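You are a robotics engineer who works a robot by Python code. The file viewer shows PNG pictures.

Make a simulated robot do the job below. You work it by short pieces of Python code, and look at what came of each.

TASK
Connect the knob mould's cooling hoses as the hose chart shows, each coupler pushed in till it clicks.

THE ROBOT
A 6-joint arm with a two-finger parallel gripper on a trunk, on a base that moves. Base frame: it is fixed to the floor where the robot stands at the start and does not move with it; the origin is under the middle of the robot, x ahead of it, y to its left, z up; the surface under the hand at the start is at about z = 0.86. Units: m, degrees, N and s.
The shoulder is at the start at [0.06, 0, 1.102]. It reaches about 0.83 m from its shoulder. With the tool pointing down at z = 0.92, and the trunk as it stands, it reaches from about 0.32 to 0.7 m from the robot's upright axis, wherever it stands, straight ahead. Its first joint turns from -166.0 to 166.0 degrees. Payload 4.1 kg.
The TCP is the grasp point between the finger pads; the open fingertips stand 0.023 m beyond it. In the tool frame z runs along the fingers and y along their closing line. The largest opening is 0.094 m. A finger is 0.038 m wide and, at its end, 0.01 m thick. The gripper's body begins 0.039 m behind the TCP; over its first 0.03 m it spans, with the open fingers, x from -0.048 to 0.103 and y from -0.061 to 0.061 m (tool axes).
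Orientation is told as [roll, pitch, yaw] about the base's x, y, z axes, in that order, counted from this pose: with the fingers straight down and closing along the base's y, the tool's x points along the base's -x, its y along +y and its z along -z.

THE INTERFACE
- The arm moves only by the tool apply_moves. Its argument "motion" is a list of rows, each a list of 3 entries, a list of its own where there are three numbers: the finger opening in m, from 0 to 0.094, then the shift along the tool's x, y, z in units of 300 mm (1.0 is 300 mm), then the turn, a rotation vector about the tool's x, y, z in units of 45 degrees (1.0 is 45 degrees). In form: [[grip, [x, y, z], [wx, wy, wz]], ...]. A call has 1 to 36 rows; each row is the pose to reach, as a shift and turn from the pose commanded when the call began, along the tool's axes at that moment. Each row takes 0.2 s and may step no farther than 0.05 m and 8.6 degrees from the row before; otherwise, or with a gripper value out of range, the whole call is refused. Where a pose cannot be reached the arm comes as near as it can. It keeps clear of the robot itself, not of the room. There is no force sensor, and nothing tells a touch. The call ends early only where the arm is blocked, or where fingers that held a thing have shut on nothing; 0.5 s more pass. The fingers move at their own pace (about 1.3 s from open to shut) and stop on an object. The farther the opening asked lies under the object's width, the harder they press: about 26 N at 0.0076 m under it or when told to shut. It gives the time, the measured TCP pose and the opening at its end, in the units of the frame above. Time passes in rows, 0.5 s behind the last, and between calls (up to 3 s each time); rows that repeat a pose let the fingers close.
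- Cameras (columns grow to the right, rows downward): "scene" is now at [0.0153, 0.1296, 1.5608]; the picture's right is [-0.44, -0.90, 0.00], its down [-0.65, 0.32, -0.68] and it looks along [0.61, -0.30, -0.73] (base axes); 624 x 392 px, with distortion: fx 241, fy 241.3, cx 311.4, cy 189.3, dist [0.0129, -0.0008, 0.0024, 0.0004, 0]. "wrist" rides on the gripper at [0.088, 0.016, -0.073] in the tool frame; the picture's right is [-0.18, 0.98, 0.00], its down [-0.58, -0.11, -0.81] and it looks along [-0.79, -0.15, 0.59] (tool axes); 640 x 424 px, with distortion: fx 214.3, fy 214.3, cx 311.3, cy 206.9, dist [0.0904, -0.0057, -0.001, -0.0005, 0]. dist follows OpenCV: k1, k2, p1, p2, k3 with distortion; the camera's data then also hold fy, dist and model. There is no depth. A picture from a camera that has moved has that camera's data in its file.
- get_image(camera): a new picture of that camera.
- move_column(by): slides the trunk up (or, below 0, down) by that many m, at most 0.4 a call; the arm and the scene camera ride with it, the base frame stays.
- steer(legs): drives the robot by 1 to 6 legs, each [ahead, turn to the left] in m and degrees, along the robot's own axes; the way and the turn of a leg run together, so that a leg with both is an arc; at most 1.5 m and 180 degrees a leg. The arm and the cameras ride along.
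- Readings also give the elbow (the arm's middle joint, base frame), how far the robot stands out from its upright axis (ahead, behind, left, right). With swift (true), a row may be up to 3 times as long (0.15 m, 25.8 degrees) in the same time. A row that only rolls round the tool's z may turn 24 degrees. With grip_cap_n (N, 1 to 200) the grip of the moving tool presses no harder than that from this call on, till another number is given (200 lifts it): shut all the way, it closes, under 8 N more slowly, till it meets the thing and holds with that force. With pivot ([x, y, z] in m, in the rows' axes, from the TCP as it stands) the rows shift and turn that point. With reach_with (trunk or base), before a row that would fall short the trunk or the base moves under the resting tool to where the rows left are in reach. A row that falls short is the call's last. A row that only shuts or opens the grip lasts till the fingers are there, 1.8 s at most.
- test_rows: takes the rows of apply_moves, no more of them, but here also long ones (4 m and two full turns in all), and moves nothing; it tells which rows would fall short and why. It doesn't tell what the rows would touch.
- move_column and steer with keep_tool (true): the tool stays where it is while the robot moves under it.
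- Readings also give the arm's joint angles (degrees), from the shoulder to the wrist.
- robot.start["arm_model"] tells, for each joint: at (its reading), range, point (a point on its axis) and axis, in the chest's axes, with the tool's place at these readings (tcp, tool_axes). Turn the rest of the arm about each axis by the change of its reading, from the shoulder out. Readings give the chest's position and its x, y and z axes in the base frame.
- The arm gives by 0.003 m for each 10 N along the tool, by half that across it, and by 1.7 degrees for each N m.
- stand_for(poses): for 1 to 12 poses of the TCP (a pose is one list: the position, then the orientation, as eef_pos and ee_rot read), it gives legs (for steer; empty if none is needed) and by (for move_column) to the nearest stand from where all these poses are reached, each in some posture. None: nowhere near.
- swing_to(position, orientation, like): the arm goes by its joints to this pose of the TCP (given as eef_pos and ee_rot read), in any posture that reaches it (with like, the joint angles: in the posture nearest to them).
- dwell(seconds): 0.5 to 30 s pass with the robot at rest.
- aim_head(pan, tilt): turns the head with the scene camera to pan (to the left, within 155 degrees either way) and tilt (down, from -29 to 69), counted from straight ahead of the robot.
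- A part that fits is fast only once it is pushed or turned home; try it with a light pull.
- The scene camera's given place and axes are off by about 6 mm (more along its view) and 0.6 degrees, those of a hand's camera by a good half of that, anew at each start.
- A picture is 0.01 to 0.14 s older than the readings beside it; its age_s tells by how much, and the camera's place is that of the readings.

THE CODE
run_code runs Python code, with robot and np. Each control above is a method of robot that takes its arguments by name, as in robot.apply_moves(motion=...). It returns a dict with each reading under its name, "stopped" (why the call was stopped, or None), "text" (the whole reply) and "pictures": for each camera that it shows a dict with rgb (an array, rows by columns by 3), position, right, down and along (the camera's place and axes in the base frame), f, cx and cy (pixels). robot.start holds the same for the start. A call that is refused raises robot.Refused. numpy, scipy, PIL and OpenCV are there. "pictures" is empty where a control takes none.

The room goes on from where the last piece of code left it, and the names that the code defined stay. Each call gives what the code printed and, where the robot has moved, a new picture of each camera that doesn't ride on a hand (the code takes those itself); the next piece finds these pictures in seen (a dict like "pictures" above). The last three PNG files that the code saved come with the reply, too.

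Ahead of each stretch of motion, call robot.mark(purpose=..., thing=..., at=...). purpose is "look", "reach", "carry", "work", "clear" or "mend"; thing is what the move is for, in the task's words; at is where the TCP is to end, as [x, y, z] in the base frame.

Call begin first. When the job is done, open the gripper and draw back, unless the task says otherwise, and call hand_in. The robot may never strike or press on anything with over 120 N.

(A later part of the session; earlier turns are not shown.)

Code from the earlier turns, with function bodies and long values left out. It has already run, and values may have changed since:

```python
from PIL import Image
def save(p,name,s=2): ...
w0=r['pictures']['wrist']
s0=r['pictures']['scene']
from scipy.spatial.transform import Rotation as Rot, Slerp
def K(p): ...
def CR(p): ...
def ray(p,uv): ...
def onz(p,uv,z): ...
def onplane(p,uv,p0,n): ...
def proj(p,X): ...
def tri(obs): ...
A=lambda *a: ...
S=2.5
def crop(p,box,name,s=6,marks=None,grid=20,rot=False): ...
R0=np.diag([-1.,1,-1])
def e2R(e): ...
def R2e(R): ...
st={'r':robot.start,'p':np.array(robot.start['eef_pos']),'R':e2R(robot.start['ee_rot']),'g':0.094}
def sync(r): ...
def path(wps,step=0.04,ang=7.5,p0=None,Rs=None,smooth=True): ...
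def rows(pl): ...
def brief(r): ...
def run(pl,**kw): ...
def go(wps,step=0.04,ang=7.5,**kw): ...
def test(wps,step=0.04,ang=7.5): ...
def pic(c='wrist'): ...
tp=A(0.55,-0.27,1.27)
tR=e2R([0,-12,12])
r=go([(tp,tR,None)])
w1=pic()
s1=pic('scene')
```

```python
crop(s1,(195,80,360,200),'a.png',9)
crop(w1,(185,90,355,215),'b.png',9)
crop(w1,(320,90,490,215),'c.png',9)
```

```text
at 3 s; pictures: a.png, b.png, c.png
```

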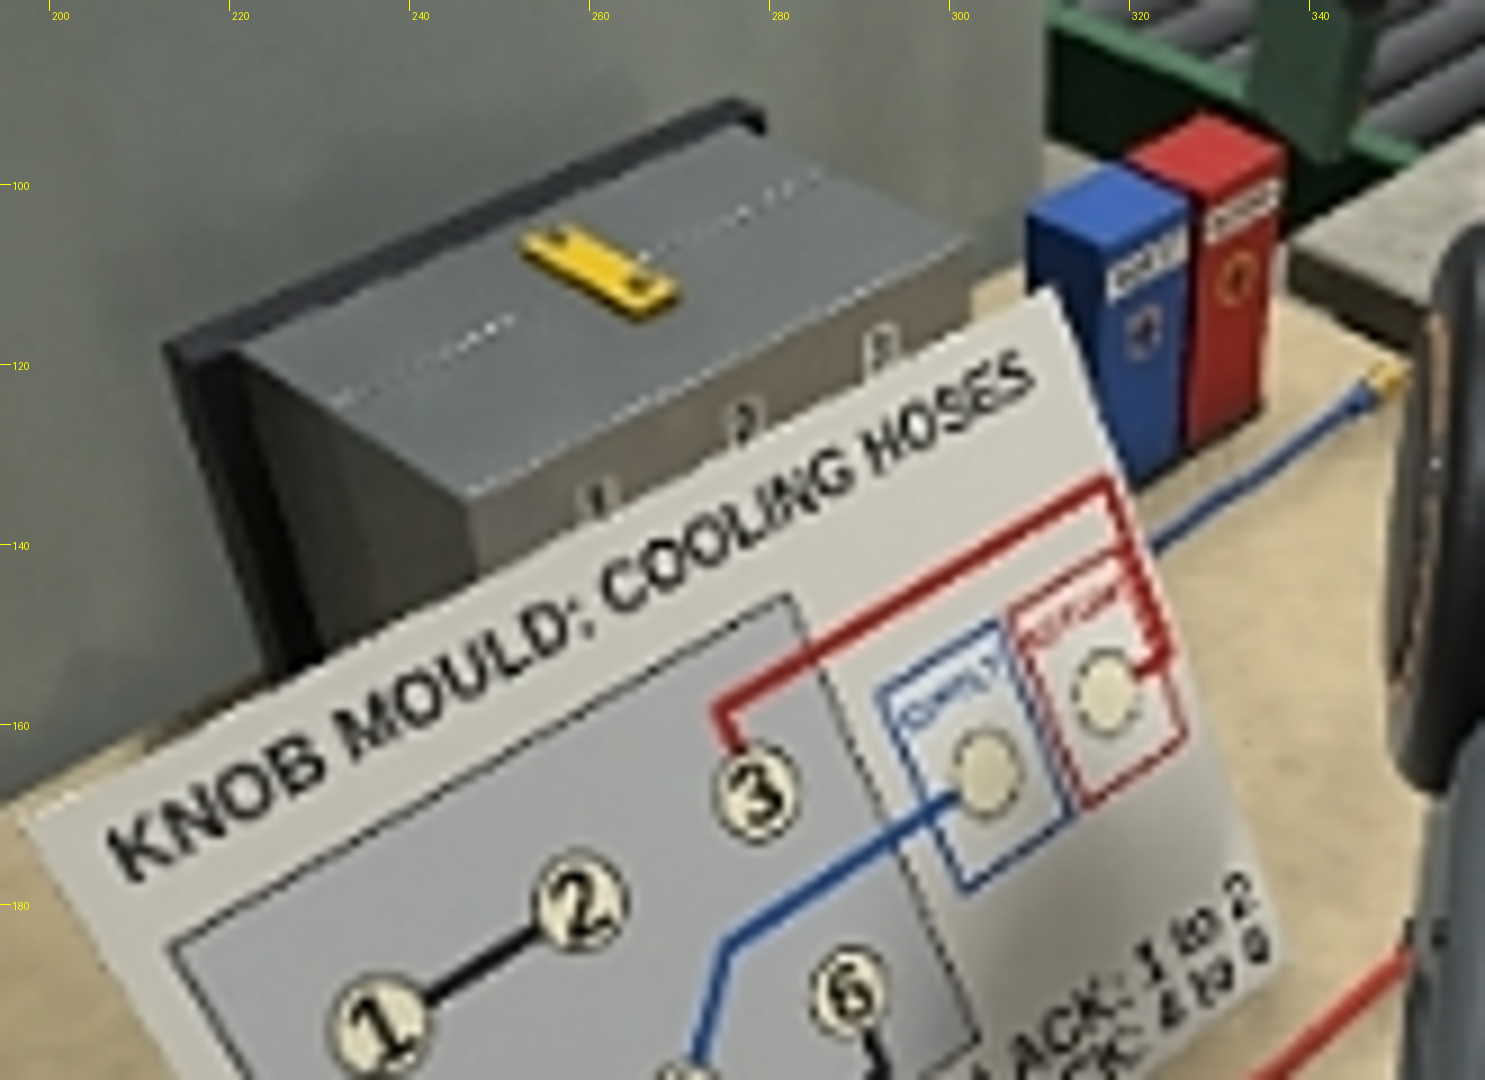

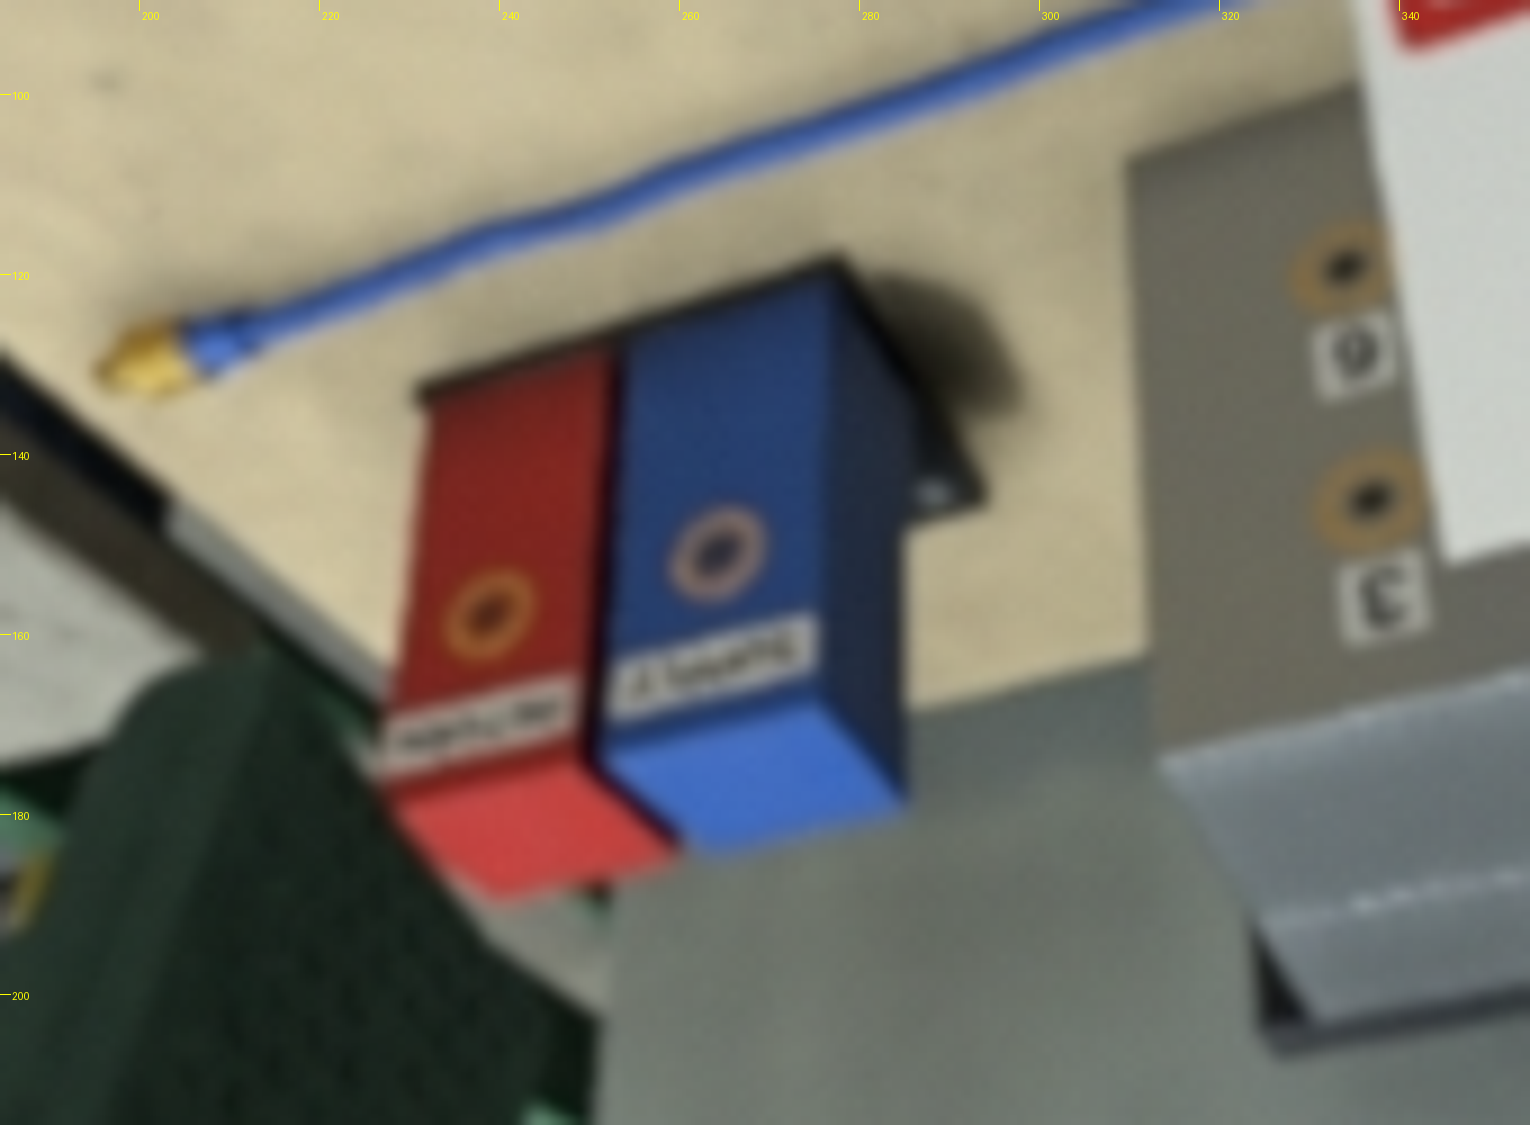

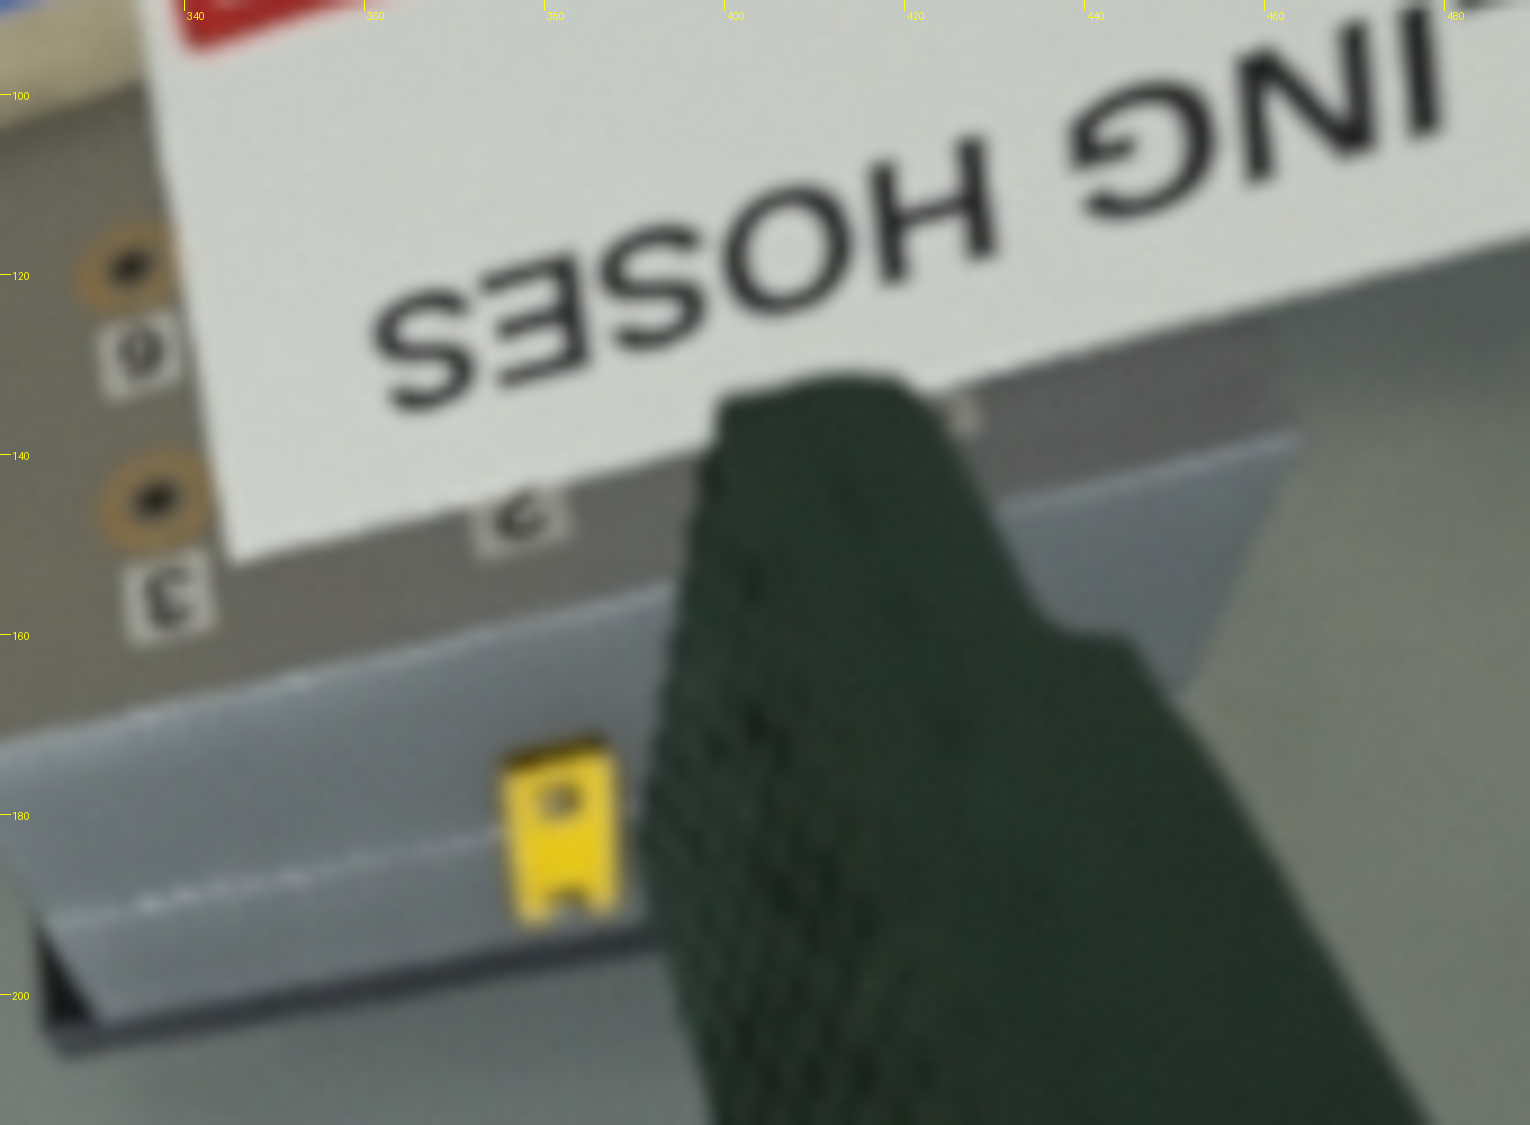

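```python
def cp(box,s,X,Y): return (box[0]+X/s-.5,box[1]+Y/s-.5)
a=lambda X,Y:(s1,cp((195,80),9,X,Y)); b=lambda X,Y:(w1,cp((185,90),9,X,Y)); c=lambda X,Y:(w1,cp((320,90),9,X,Y)); d=lambda X,Y:(w0,cp((220,160),9,X,Y))
TH=np.radians(21)
U=A(np.cos(TH),np.sin(TH),0);V=A(-np.sin(TH),np.cos(TH),0);Z=A(0,0,1)
T=lambda X:A(X@U,X@V,X[2])
pts={'mould TL':[a(470,497),c(1300,435),d(712,438)],'mould TR':[a(972,240),b(1162,762)],'bolt near':[a(642,283),c(560,800),d(465,695)],'bolt far':[a(555,238),c(568,900),d(568,765)],
'plate TR':[a(735,97),b(1275,1057),d(355,900)],'supply':[a(1143,330),b(718,553)],'return':[a(1236,278),b(489,615)],'chart TR':[a(1047,287),b(1450,565)],'blue TL':[a(1105,248),b(818,702)],'red TR':[a(1285,153),b(392,800)],'red BR':[a(1265,410),b(415,388)],'blue coupler':[a(1385,378),b(160,360)],
'redline corner':[a(718,712),(w1,(1340/2.5,62/2.5)),d(328,30)],'redline2':[a(1107,482),b(1410,42)],'box corner':[a(788,595),(w1,(1208/2.5,167/2.5)),d(197,205)]}
for n,o in pts.items():
    X,e=tri(o); print(n,X,T(X),e, T(tri(o[1:])[0]) if len(o)>2 else '')
for z in (.85,.86,.87):
    print(z,T(onz(*b(1127,158),z)),T(onz(*b(1355,85),z)),T(onz(*b(835,253),z)),T(onz(*b(415,388),z)))
for n,uv in [('table near left',(455,897)),('far left',(250,552)),('far',(520,408)),('near edge',(805,568)),('chart BL',(623,641)),('chart BR',(845,468)),('chart back',(545,555)),('blk1 near',(453,748)),('blk1 far',(351,514)),('blk2 near',(575,664)),('blk2 far',(403,492)),('red left',(538,745))]:
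    print(n,T(onz(s0,A(*uv)/S-.3,0.86 if n[0] in 'tfnc' else .871)))
print('red right',T(onz(w0,A(328,262)/S,.871)), 'blue',T(onz(*b(160,360),.871)),T(onz(*b(1200,0),.866)))
```

```text
mould TL [0.7517 0.0117 1.0679] [ 0.7059 -0.2584  1.0679] [0.0123, 0.0057, 0.0069] [ 0.7    -0.2603  1.065 ]
mould TR [ 0.8626 -0.2475  1.0645] [ 0.7166 -0.5402  1.0645] [0.0075, 0.0075] 
bolt near [ 0.8604 -0.0959  1.0787] [ 0.7689 -0.3978  1.0787] [0.0117, 0.0058, 0.0063] [ 0.7622 -0.3984  1.0763]
bolt far [ 0.9142 -0.0756  1.0786] [ 0.8264 -0.3982  1.0786] [0.0128, 0.0067, 0.0073] [ 0.8167 -0.3989  1.0772]
plate TR [ 1.0354 -0.2028  1.0673] [ 0.894  -0.5604  1.0673] [0.0119, 0.0065, 0.0063] [ 0.8841 -0.5587  1.0661]
supply [ 0.9082 -0.3666  0.9644] [ 0.7165 -0.6678  0.9644] [0.0094, 0.0094] 
return [ 0.938  -0.4389  0.9623] [ 0.7184 -0.7459  0.9623] [0.0088, 0.0088] 
chart TR [ 0.7058 -0.2098  1.129 ] [ 0.5838 -0.4488  1.129 ] [0.0068, 0.0068] 
blue TL [ 0.9    -0.3374  1.0208] [ 0.7193 -0.6375  1.0208] [0.0088, 0.0088] 
red TR [ 0.9358 -0.4606  1.0279] [ 0.7086 -0.7653  1.0279] [0.0087, 0.0087] 
red BR [ 0.9405 -0.4677  0.8732] [ 0.7105 -0.7737  0.8732] [0.009, 0.009] 
blue coupler [ 0.8975 -0.5191  0.9045] [ 0.6518 -0.8063  0.9045] [0.0094, 0.0094] 
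redline corner [ 0.5896 -0.0319  1.0694] [ 0.539  -0.241   1.0694] [0.0105, 0.0051, 0.006] [ 0.5343 -0.2443  1.0676]
redline2 [ 0.6624 -0.2165  1.0661] [ 0.5408 -0.4396  1.0661] [0.0066, 0.0066] 
box corner [ 0.6147 -0.0694  1.0898] [ 0.549  -0.2851  1.0898] [0.0105, 0.0055, 0.0055] [ 0.5444 -0.2879  1.0877]
0.85 [ 0.7162 -0.5418  0.85  ] [ 0.7173 -0.4742  0.85  ] [ 0.7164 -0.6366  0.85  ] [ 0.7185 -0.7897  0.85  ]
0.86 [ 0.7078 -0.5392  0.86  ] [ 0.7089 -0.473   0.86  ] [ 0.708 -0.632  0.86 ] [ 0.7101 -0.7819  0.86  ]
0.87 [ 0.6995 -0.5367  0.87  ] [ 0.7005 -0.4719  0.87  ] [ 0.6997 -0.6274  0.87  ] [ 0.7017 -0.7741  0.87  ]
table near left [0.3596 0.2493 0.86  ]
far left [0.9552 0.2516 0.86  ]
far [ 0.9555 -0.1713  0.86  ]
near edge [ 0.3604 -0.2598  0.86  ]
chart BL [ 0.4566 -0.0206  0.86  ]
chart BR [ 0.4399 -0.4483  0.86  ]
chart back [ 0.6447 -0.0264  0.86  ]
blk1 near [0.4842 0.1849 0.871 ]
blk1 far [0.9093 0.128  0.871 ]
blk2 near [0.4686 0.0392 0.871 ]
blk2 far [0.8963 0.0575 0.871 ]
red left [0.4185 0.1204 0.871 ]
red right [ 0.3783 -0.5162  0.871 ] blue [ 0.6663 -0.8361  0.871 ] [ 0.6651 -0.5042  0.866 ]
at 3 s; pictures: none, as the robot has not moved
```

```python
for z in (0.1,0.2,0.3,0.4,0.5,0.6,0.7,0.8,0.9):
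    print(z,onz(s1,A(617,855)/S,z),onz(s1,A(838,738)/S,z),onz(s1,A(1020,900)/S,z),onz(s1,A(1063,978)/S,z))
for z in (0,0.1,0.3):print('leg',z,T(onz(s1,A(615,938)/S,z)))
crop(s1,(130,200,440,392),'a.png',5)
im=Image.open('a.png'); Image.fromarray((255*(np.array(im)/255.)**0.6).astype('uint8')).save('a.png')
crop(s1,(300,40,520,240),'b.png',5)
```

```text
0.1 [0.421  0.3043 0.1   ] [ 0.4214 -0.225   0.1   ] [-0.0047 -0.3945  0.1   ] [-0.1297 -0.3848  0.1   ]
0.2 [0.3933 0.2924 0.2   ] [ 0.3936 -0.2007  0.2   ] [-0.0033 -0.3586  0.2   ] [-0.1197 -0.3496  0.2   ]
0.3 [0.3655 0.2804 0.3   ] [ 0.3658 -0.1764  0.3   ] [-0.0019 -0.3228  0.3   ] [-0.1098 -0.3143  0.3   ]
0.4 [0.3377 0.2685 0.4   ] [ 0.338  -0.1521  0.4   ] [-0.0006 -0.2869  0.4   ] [-0.0999 -0.2791  0.4   ]
0.5 [0.31   0.2565 0.5   ] [ 0.3102 -0.1278  0.5   ] [ 0.0008 -0.251   0.5   ] [-0.0899 -0.2439  0.5   ]
0.6 [0.2822 0.2446 0.6   ] [ 0.2824 -0.1036  0.6   ] [ 0.0022 -0.2151  0.6   ] [-0.08   -0.2087  0.6   ]
0.7 [0.2544 0.2326 0.7   ] [ 0.2546 -0.0793  0.7   ] [ 0.0036 -0.1792  0.7   ] [-0.0701 -0.1735  0.7   ]
0.8 [0.2266 0.2207 0.8   ] [ 0.2268 -0.055   0.8   ] [ 0.0049 -0.1433  0.8   ] [-0.0602 -0.1382  0.8   ]
0.9 [0.1989 0.2087 0.9   ] [ 0.199  -0.0307  0.9   ] [ 0.0063 -0.1074  0.9   ] [-0.0502 -0.103   0.9   ]
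leg 0 [0.4172 0.2246 0.    ]
leg 0.1 [0.3944 0.2176 0.1   ]
leg 0.3 [0.3487 0.2036 0.3   ]
at 3 s; pictures: a.png, b.png
```

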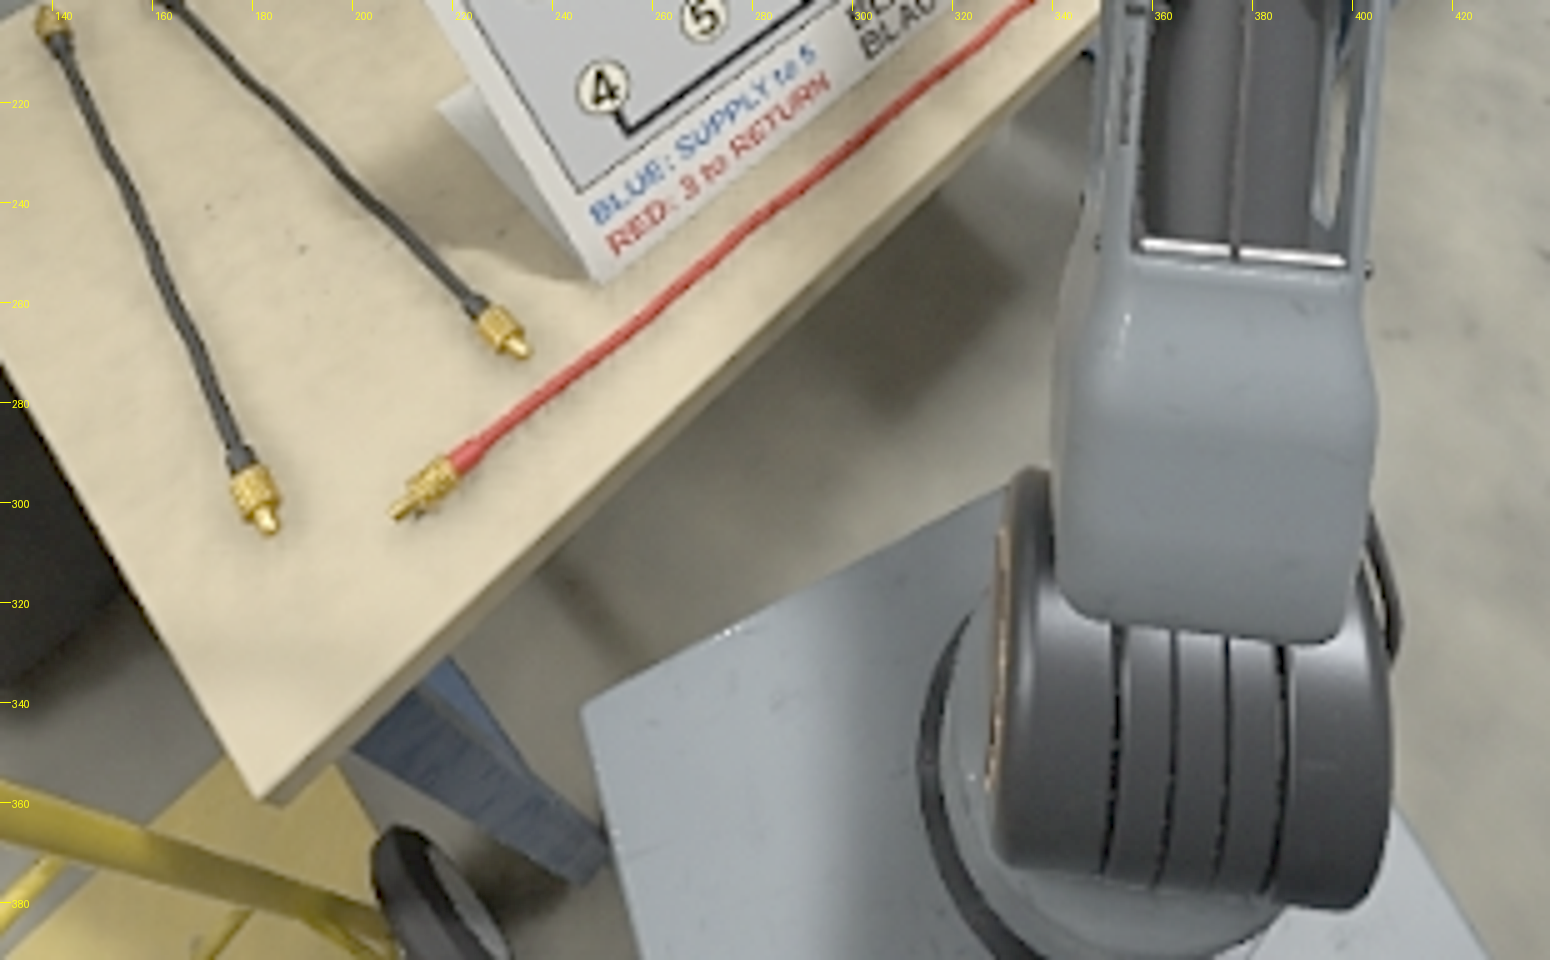

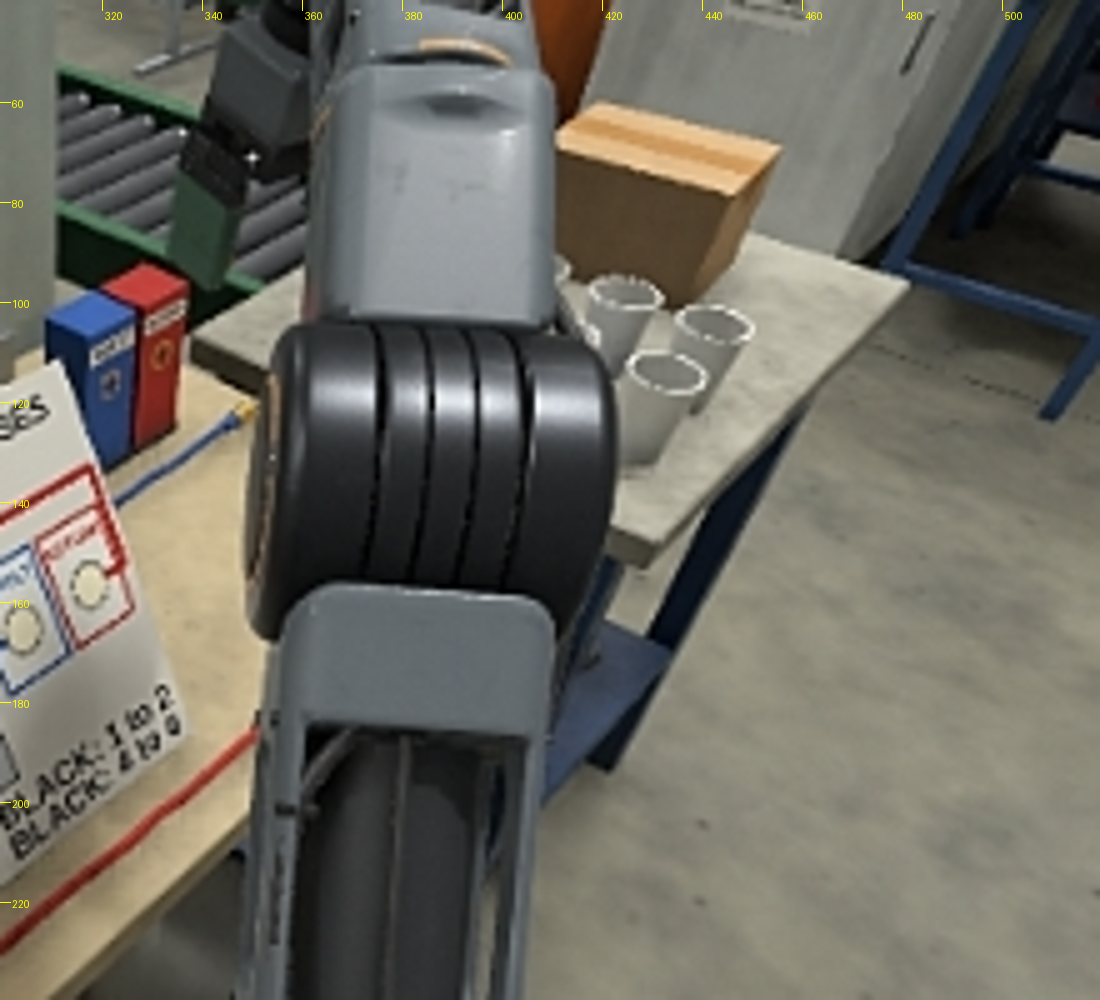

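```python
def toolcam(p):
    q=dict(p);R=p['R'];q['position']=R.T@(p['position']-p['tcp'])
    for k in('right','down','along'):q[k]=R.T@p[k]
    return q
tc=toolcam(w1);print({k:tc[k] for k in('position','right','down','along')})
def bright(p,g=0.6):
    q=dict(p);q['rgb']=(255*(p['rgb']/255.)**g).astype('uint8');return q
for uv in [(1000,338),(988,380),(977,455),(985,485),(1022,612),(1112,560),(1060,450)]:
    print('+y',uv,onplane(tc,A(*uv)/2.5-.3,A(0,.047,0),A(0,1,0)))
for uv in [(543,411),(575,450),(612,510),(608,545),(582,655),(440,620),(490,515)]:
    print('-y',uv,onplane(tc,A(*uv)/2.5-.3,A(0,-.047,0),A(0,1,0)))
crop(bright(w0),(120,110,540,340),'a.png',3.7)
e=lambda X,Y:(s0,cp((160,245),12,X,Y))
for n,l in [('blk1',[(290,738),(268,680),(238,598),(210,540)]),('red',[(578,697),(635,655),(722,585),(795,525)]),('blk2',[(905,310),(868,278),(805,215),(765,180)])]:
    P=np.array([T(onz(*e(*x),.871)) for x in l]);print(n,P,np.linalg.norm(np.diff(P,axis=0),axis=1))
for l in [((195,650),(303,610)),((650,585),(710,665)),((800,275),(875,215))]:
    o,d1=ray(*e(*l[0]));o,d2=ray(*e(*l[1]));print(np.linalg.norm(d1-d2)*np.linalg.norm(onz(*e(*l[0]),.871)-o))
AM=robot.start['arm_model']
def fk(q,allp=False):
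    R=np.eye(3);t=np.zeros(3);ps=[]
    for i in range(7):
        p=np.array(AM['point'][i]);ax=np.array(AM['axis'][i]);ps.append(R@p+t)
        if np.linalg.norm(ax)<.5: continue
        Ri=Rot.from_rotvec(ax/np.linalg.norm(ax)*np.radians(q[i]-AM['at'][i])).as_matrix()
        t=t+R@(p-Ri@p);R=R@Ri
    out=(R@np.array(AM['tcp'])+t,R@np.array(AM['tool_axes']).T)
    return out+(np.array(ps),) if allp else out
print(fk(r['joint angles'])[0]+np.array(r['chest position']),R2e(fk(r['joint angles'])[1]))
crop(bright(s0),(160,40,280,170),'b.png',8);crop(bright(s1),(320,20,380,110),'c.png',10)
```

```text
{'position': array([ 0.0859,  0.0166, -0.0724]), 'right': array([-0.1854,  0.9827,  0.0019]), 'down': array([-0.5804, -0.1081, -0.8071]), 'along': array([-0.793 , -0.1507,  0.5903])}
+y (1000, 338) [0.0125 0.047  0.0204]
+y (988, 380) [-0.0004  0.047   0.0233]
+y (977, 455) [-0.0236  0.047   0.0221]
+y (985, 485) [-0.0241  0.047   0.0127]
+y (1022, 612) [-0.0248  0.047  -0.021 ]
+y (1112, 560) [ 0.0193  0.047  -0.0352]
+y (1060, 450) [ 0.0181  0.047  -0.0149]
-y (543, 411) [ 0.0171 -0.047   0.0135]
-y (575, 450) [ 0.0041 -0.047   0.0144]
-y (612, 510) [-0.0162 -0.047   0.0121]
-y (608, 545) [-0.0181 -0.047   0.0025]
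-y (582, 655) [-0.0181 -0.047  -0.0263]
-y (440, 620) [ 0.021 -0.047 -0.036]
-y (490, 515) [ 0.0199 -0.047  -0.0158]
blk1 [[0.4613 0.1886 0.871 ]
 [0.4767 0.186  0.871 ]
 [0.499  0.1821 0.871 ]
 [0.5164 0.1803 0.871 ]] [0.0156 0.0226 0.0175]
red [[0.4217 0.1406 0.871 ]
 [0.4203 0.127  0.871 ]
 [0.4192 0.105  0.871 ]
 [0.4186 0.0858 0.871 ]] [0.0136 0.022  0.0192]
blk2 [[0.4437 0.0377 0.871 ]
 [0.4575 0.0392 0.871 ]
 [0.4834 0.0403 0.871 ]
 [0.4991 0.0419 0.871 ]] [0.0139 0.026  0.0158]
0.022080768424828933
0.0230084180447078
0.021804781436896344
[ 0.5508 -0.2729  1.2703] [  0.1219 -12.1552  12.1478]
at 3 s; pictures: a.png, b.png, c.png
```

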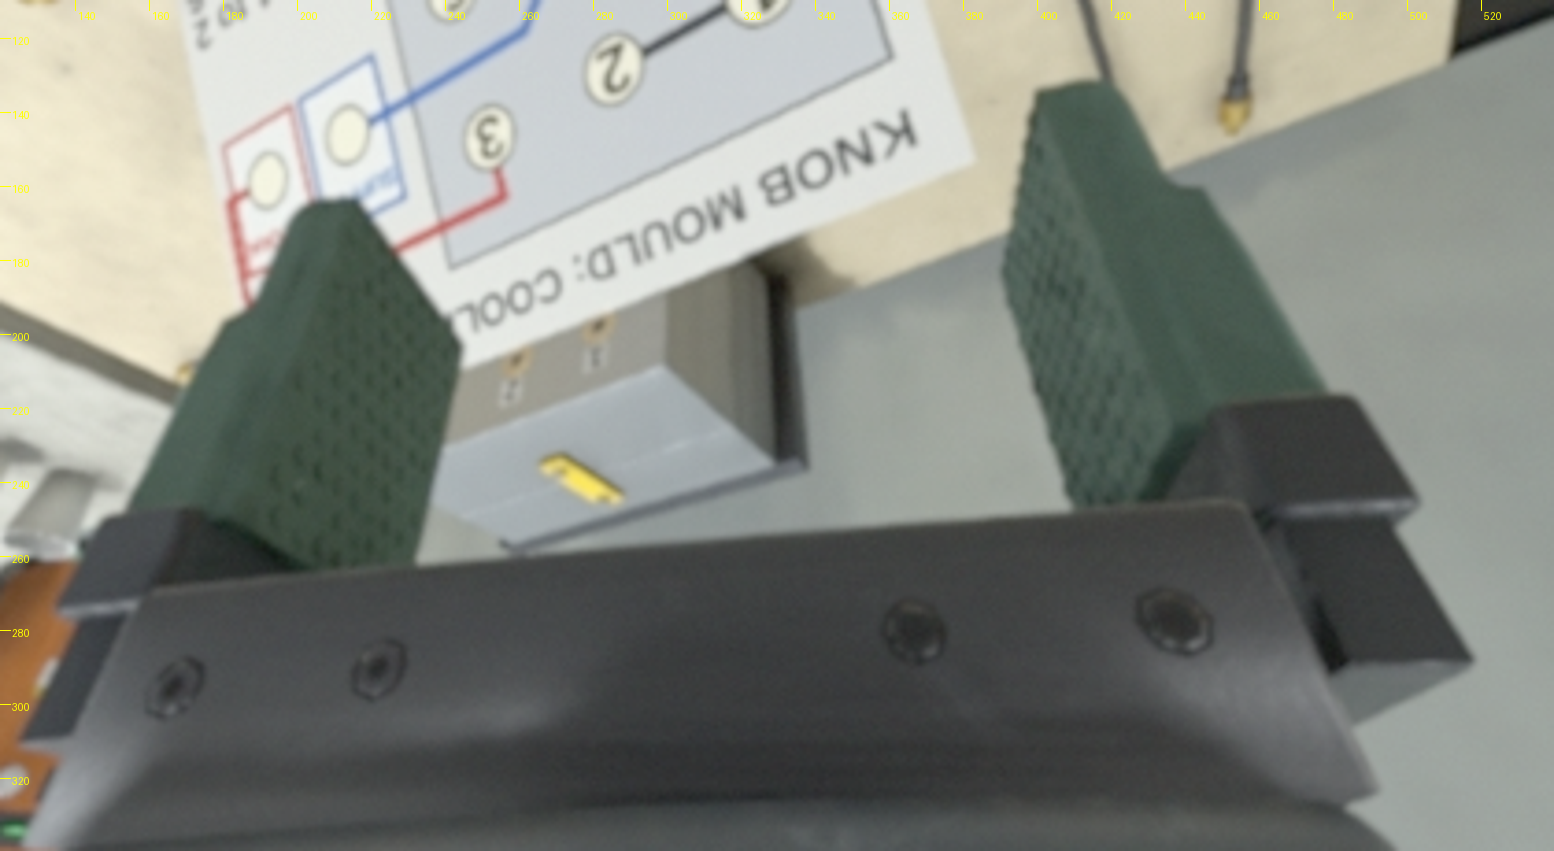

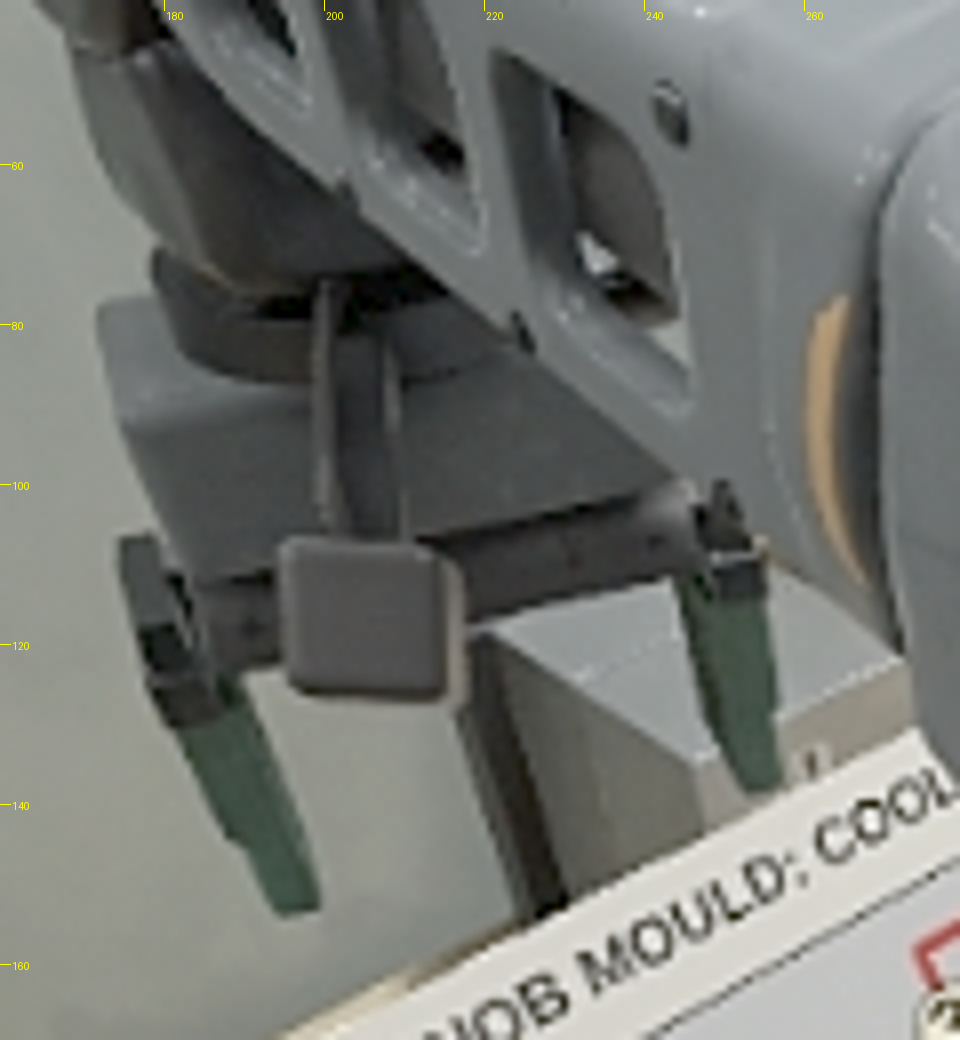

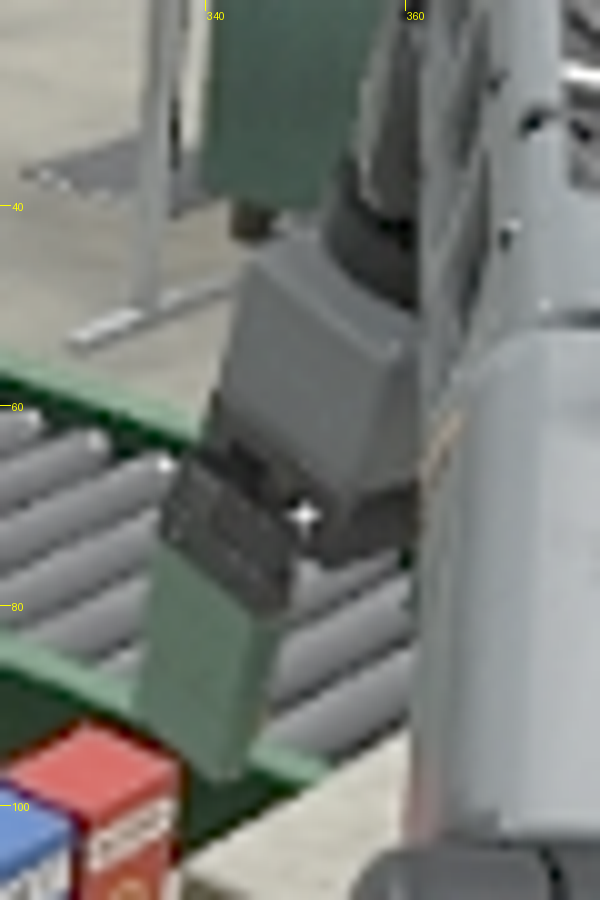

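```python
robot.mark(purpose='look',thing='floor beside the base',at=st['p'].tolist())
r=robot.aim_head(pan=85,tilt=66); st['r']=r
s2=pic('scene');save(s2,'a.png',2.5);print({k:v for k,v in s2.items() if k!='rgb'})
```

```text
{'position': array([-0.0545,  0.2281,  1.5363]), 'right': array([ 0.9961, -0.088 ,  0.    ]), 'down': array([-0.0804, -0.9094, -0.4082]), 'along': array([ 0.0359,  0.4066, -0.9129]), 'f': 241.0, 'cx': 311.4, 'cy': 189.3, 'fy': 241.3, 'dist': array([ 0.0129, -0.0008,  0.0024,  0.0004,  0.    ]), 'model': 'radial', 'age_s': 0.025, 'tcp': array([ 0.55  , -0.2718,  1.2711]), 'R': array([[-0.9553, -0.211 ,  0.2069],
       [-0.2066,  0.9775,  0.043 ],
       [-0.2113, -0.0017, -0.9774]])}
at 5 s; pictures: scene, a.png
```

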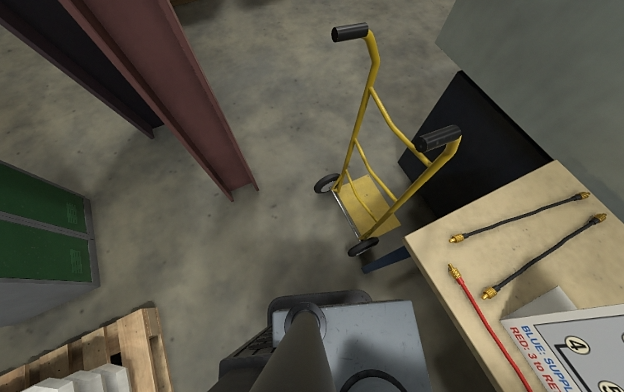

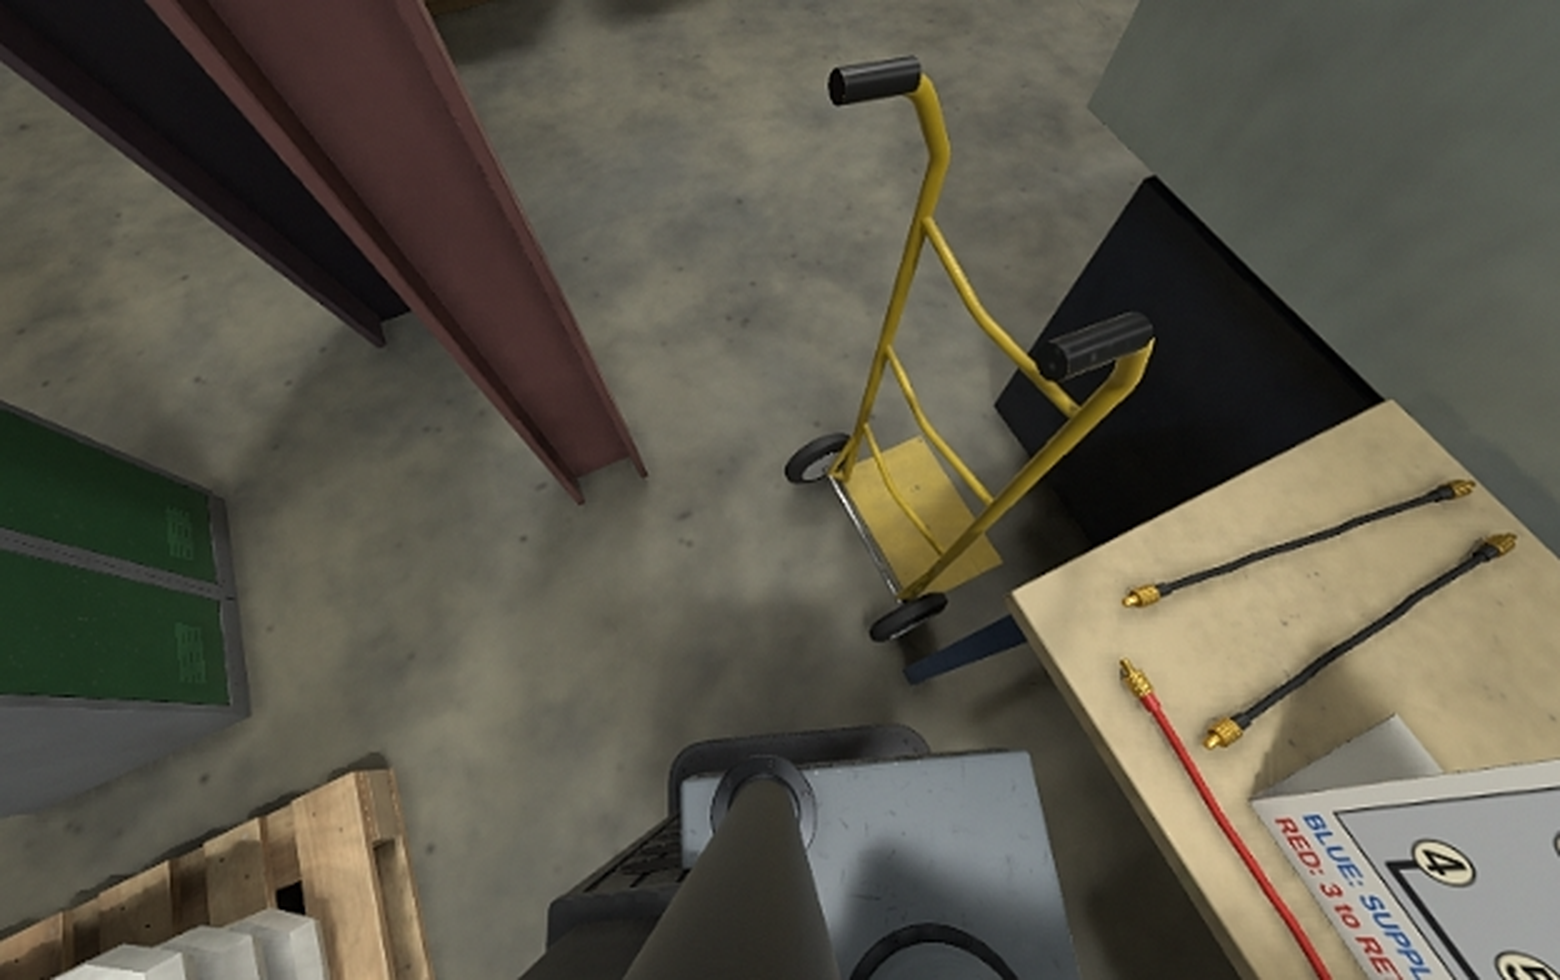

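```python
for n,uv,z in [('wheel',(875,638),.08),('pallet',(392,770),.14),('pallet2',(430,978),.14),('base FL',(925,730),.25),('base RL',(675,745),.25),('plate',(1029,753),.94),('leg',(908,680),0),('handle',(1050,360),1.15),('foot',(1396,715),.86),('chartBL',(1251,801),.86),('tab',(1013,593),.86),('tab',(1390,401),.86)]:
    X=onz(s2,A(*uv)/2.5-.3,z);print(n,X,T(X),np.linalg.norm(X[:2]))
print(tri([(s2,A(1029,753)/2.5-.3),(s1,A(617,855)/2.5-.3)]),tri([(s2,A(1013,593)/2.5-.3),(s1,A(455,897)/2.5-.3)]))
from scipy.optimize import least_squares
W=lambda u,v,z:u*U+v*V+z*Z
def Rz(a):return Rot.from_euler('z',a,degrees=True).as_matrix()
def Ry(a):return Rot.from_euler('y',a,degrees=True).as_matrix()
def Rx(a):return Rot.from_euler('x',a,degrees=True).as_matrix()
def RT(head,tilt,roll=0): return Rz(21+head)@Rx(roll)@Ry(-tilt)@R0
lo=np.array(AM['range'])[:,0]-1e-6;hi=np.array(AM['range'])[:,1]+1e-6
def ik(p,R,chest=None,Rc=None,q0=None):
    if chest is None: chest=np.array(st['r']['chest position']);Rc=np.array(st['r']['chest axes']).T
    pl=Rc.T@(p-chest);Rl=Rc.T@R
    def f(q):
        a,b=fk(q);return np.r_[(a-pl)*5,Rot.from_matrix(b@Rl.T).as_rotvec()]
    if q0 is None:
        w=pl-.177*Rl[:,2];az=np.degrees(np.arctan2(w[1],w[0]-.06));hd=np.degrees(np.arctan2(-Rl[1,0],-Rl[0,0]))
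        q0=A(-az,40,0,80,0,50,np.clip((az-hd+180)%360-180,-170,170))
    s=least_squares(f,np.clip(q0,lo+1e-7,hi-1e-7),bounds=(lo,hi));return s.x.round(1),round(float(np.linalg.norm(s.fun)),3)
poses={'blueR':(W(.66,-.82,.888),RT(-70,17)),'redR':(W(.378,-.5,.888),RT(-93,17)),'redL':(W(.418,.10,.888),RT(87,17)),'supply':(W(.68,-.668,.975),RT(0,17)),'return':(W(.68,-.746,.975),RT(0,17)),'p4':(W(.68,-.32,.945),RT(0,17)),'p6':(W(.68,-.48,.945),RT(0,17)),
'blk1':(W(.5,.182,.888),RT(172,17)),'blk2':(W(.485,.04,.888),RT(182,17)),'chart':(W(.56,-.235,1.115),RT(90,0,25)),'chartUp':(W(.56,-.235,1.15),RT(90,0,25)),'chart2':(W(.725,-.135,1.115),RT(0,0,25)),'high':(W(.45,-.1,1.36),RT(90,17)),'high2':(W(.6,.04,1.33),RT(170,17))}
for bu,bv,bh in [(.13,-.31,0),(.13,-.33,0)]:
  for cz in (1.102,1.155):
    print(bu,bv,cz)
    for n,(p,R) in poses.items(): print('  ',n,*ik(p,R,W(bu,bv,cz),Rz(21+bh)))
print(T(RT(90,0,25)[:,2]))
```

```text
wheel [0.1902 0.4363 0.08  ] [0.3339 0.3391 0.08  ] 0.4759222818499444
pallet [-0.8558  0.2559  0.14  ] [-0.7072  0.5456  0.14  ] 0.8932210341318901
pallet2 [-0.7248 -0.0954  0.14  ] [-0.7109  0.1706  0.14  ] 0.7310702664497742
base FL [0.232  0.2305 0.25  ] [0.2992 0.1321 0.25  ] 0.3270049038144404
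base RL [-0.256   0.2466  0.25  ] [-0.1507  0.322   0.25  ] 0.3554676222529667
plate [0.1671 0.203  0.94  ] [0.2288 0.1296 0.94  ] 0.2629368555182903
leg [0.2677 0.3433 0.    ] [0.373  0.2246 0.    ] 0.43536524454362613
handle [0.1755 0.4773 1.15  ] [0.3349 0.3827 1.15  ] 0.508531938080608
foot [0.5807 0.2049 0.86  ] [ 0.6156 -0.0169  0.86  ] 0.6157943684415215
chartBL [0.4014 0.141  0.86  ] [ 0.4253 -0.0123  0.86  ] 0.42545602038059904
tab [0.2214 0.3604 0.86  ] [0.3359 0.2571 0.86  ] 0.42299174735216616
tab [0.7624 0.5646 0.86  ] [0.9141 0.2538 0.86  ] 0.9486785999687443
(array([0.1933, 0.2053, 0.893 ]), [0.0093, 0.0093]) (array([0.2617, 0.3805, 0.785 ]), [0.0102, 0.0102])
0.13 -0.31 1.102
   blueR [45.6 77.8  0.  31.2 -8.4 55.3 28.3] 0.011
   redR [ 35.8  21.5   0.  147.  -73.7  15.  129.7] 0.058
   redL [-57.9  37.6   0.  111.5  27.6  17.9 -54.5] 0.0
   supply [ 39.2  48.2   0.   72.2  14.6  47.2 -48. ] 0.0
   return [ 44.8  60.3   0.   49.7  14.   58.6 -51. ] 0.0
   p4 [  1.3  31.5   0.  108.5   1.   23.   -2.1] 0.0
   p6 [ 21.2  35.8   0.  100.7  13.   28.1 -31.8] 0.0
   blk1 [ -53.3   64.9    0.    56.4   16.1   67.8 -126. ] 0.0
   blk2 [ -45.4   46.1    0.    94.    14.5   53.3 -146.6] 0.0
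   chart [ -9.6  18.1   0.   97.4   4.   89.2 -81.4] 0.0
   chartUp [ -9.6  16.2   0.   93.8   4.1  94.7 -81. ] 0.0
   chart2 [-10.6  35.5   0.   70.8  26.1  70.8   2.5] 0.0
   high [-31.3  -9.3   0.   85.9  14.5  94.2 -56.4] 0.0
   high2 [ -36.1   40.     0.    27.2   15.2  115.  -126.6] 0.214
0.13 -0.31 1.155
   blueR [45.6 84.6  0.  27.2 -8.8 52.2 28.8] 0.021
   redR [  35.7   33.3    0.   145.8 -114.1   16.1  171.2] 0.035
   redL [-57.9  45.6   0.  109.4  39.7  12.9 -67.1] 0.0
   supply [ 39.2  53.3   0.   72.7  16.1  41.8 -50.1] 0.0
   return [ 44.8  64.8   0.   50.4  14.9  53.5 -52.5] 0.0
   p4 [  1.3  38.7   0.  108.1   1.3  16.2  -2.5] 0.0
   p6 [ 21.2  42.5   0.  100.3  16.3  22.1 -35.5] 0.0
   blk1 [ -53.3   71.5    0.    53.4   16.5   64.4 -127.1] 0.0
   blk2 [ -45.4   53.2    0.    91.9   15.6   48.4 -148.3] 0.0
   chart [ -9.6  21.9   0.  101.6   4.1  81.2 -81.9] 0.0
   chartUp [ -9.6  19.3   0.   99.    4.   86.5 -81.5] 0.0
   chart2 [-10.6  38.2   0.   75.6  27.5  64.1  -1.1] 0.0
   high [-31.3 -11.9   0.   97.6  14.5  85.4 -58.7] 0.0
   high2 [ -36.4   43.4    0.    29.2   14.2  114.6 -128. ] 0.096
0.13 -0.33 1.102
   blueR [44.3 72.8  0.  41.  -9.4 51.2 30.6] 0.001
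   redR [ 31.6  21.7   0.  147.  -66.4  16.6 126.8] 0.1
   redL [-59.2  39.5   0.  107.5  24.1  19.5 -49.6] 0.0
   supply [ 37.6  45.8   0.   76.4  14.6  45.  -46.8] 0.0
   return [ 43.5  56.5   0.   56.7  14.2  55.1 -50.5] 0.0
   p4 [ -1.3  31.5   0.  108.5  -1.   23.    2.2] 0.0
   p6 [ 18.9  34.9   0.  102.5  12.   27.  -28.8] 0.0
   blk1 [ -54.4   69.2    0.    48.    15.9   71.5 -123.8] 0.0
   blk2 [ -47.    48.1    0.    90.    14.6   55.  -144.8] 0.0
   chart [-12.1  18.7   0.   96.5   5.1  89.3 -79.1] 0.0
   chartUp [-12.1  16.9   0.   92.8   5.1  94.7 -78.6] 0.0
   chart2 [-12.7  36.4   0.   69.4  26.   70.4   4.7] 0.0
   high [-34.5  -7.4   0.   84.   14.   93.4 -53.5] 0.0
   high2 [ -37.7   42.3    0.    23.6   15.8  114.9 -124.5] 0.243
0.13 -0.33 1.155
   blueR [44.3 79.7  0.  36.8 -9.8 48.4 31.2] 0.002
   redR [  31.5   33.1    0.   147.  -110.5   16.3  171.9] 0.05
   redL [-59.2  47.3   0.  105.5  33.3  14.4 -59.2] 0.0
   supply [ 37.6  51.1   0.   76.9  16.3  39.5 -49.1] 0.0
   return [ 43.5  61.2   0.   57.4  15.3  49.9 -52.2] 0.0
   p4 [ -1.3  38.7   0.  108.1  -1.4  16.2   2.6] 0.0
   p6 [ 18.9  41.6   0.  102.1  15.4  20.8 -32.6] 0.0
   blk1 [ -54.4   75.9    0.    44.4   16.2   68.6 -124.7] 0.0
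   blk2 [ -47.    55.     0.    87.9   15.6   50.3 -146.4] 0.0
   chart [-12.1  22.5   0.  100.7   5.1  81.3 -79.8] 0.0
   chartUp [-12.1  19.9   0.   98.1   5.1  86.6 -79.3] 0.0
   chart2 [-12.7  39.    0.   74.3  27.4  63.7   1. ] 0.0
   high [-34.5  -9.9   0.   95.8  14.   84.5 -55.7] 0.0
   high2 [ -37.9   45.7    0.    25.4   14.7  114.6 -126. ] 0.126
[-0.4226 -0.     -0.9063]
at 5 s; pictures: none, as the robot has not moved
```

```python
s2b=pic('scene');print(np.abs(s2b['rgb'].astype(int)-s2['rgb']).mean(),s2b['along'],s2['along'])
crop(s2,(390,150,624,392),'a.png',5.5)
crop(s1,(90,140,350,370),'b.png',5.5)
crop(w0,(0,0,560,200),'c.png',3)
```

```text
0.79913576007326 [ 0.0359  0.4066 -0.9129] [ 0.0359  0.4066 -0.9129]
at 5 s; pictures: a.png, b.png, c.png
```

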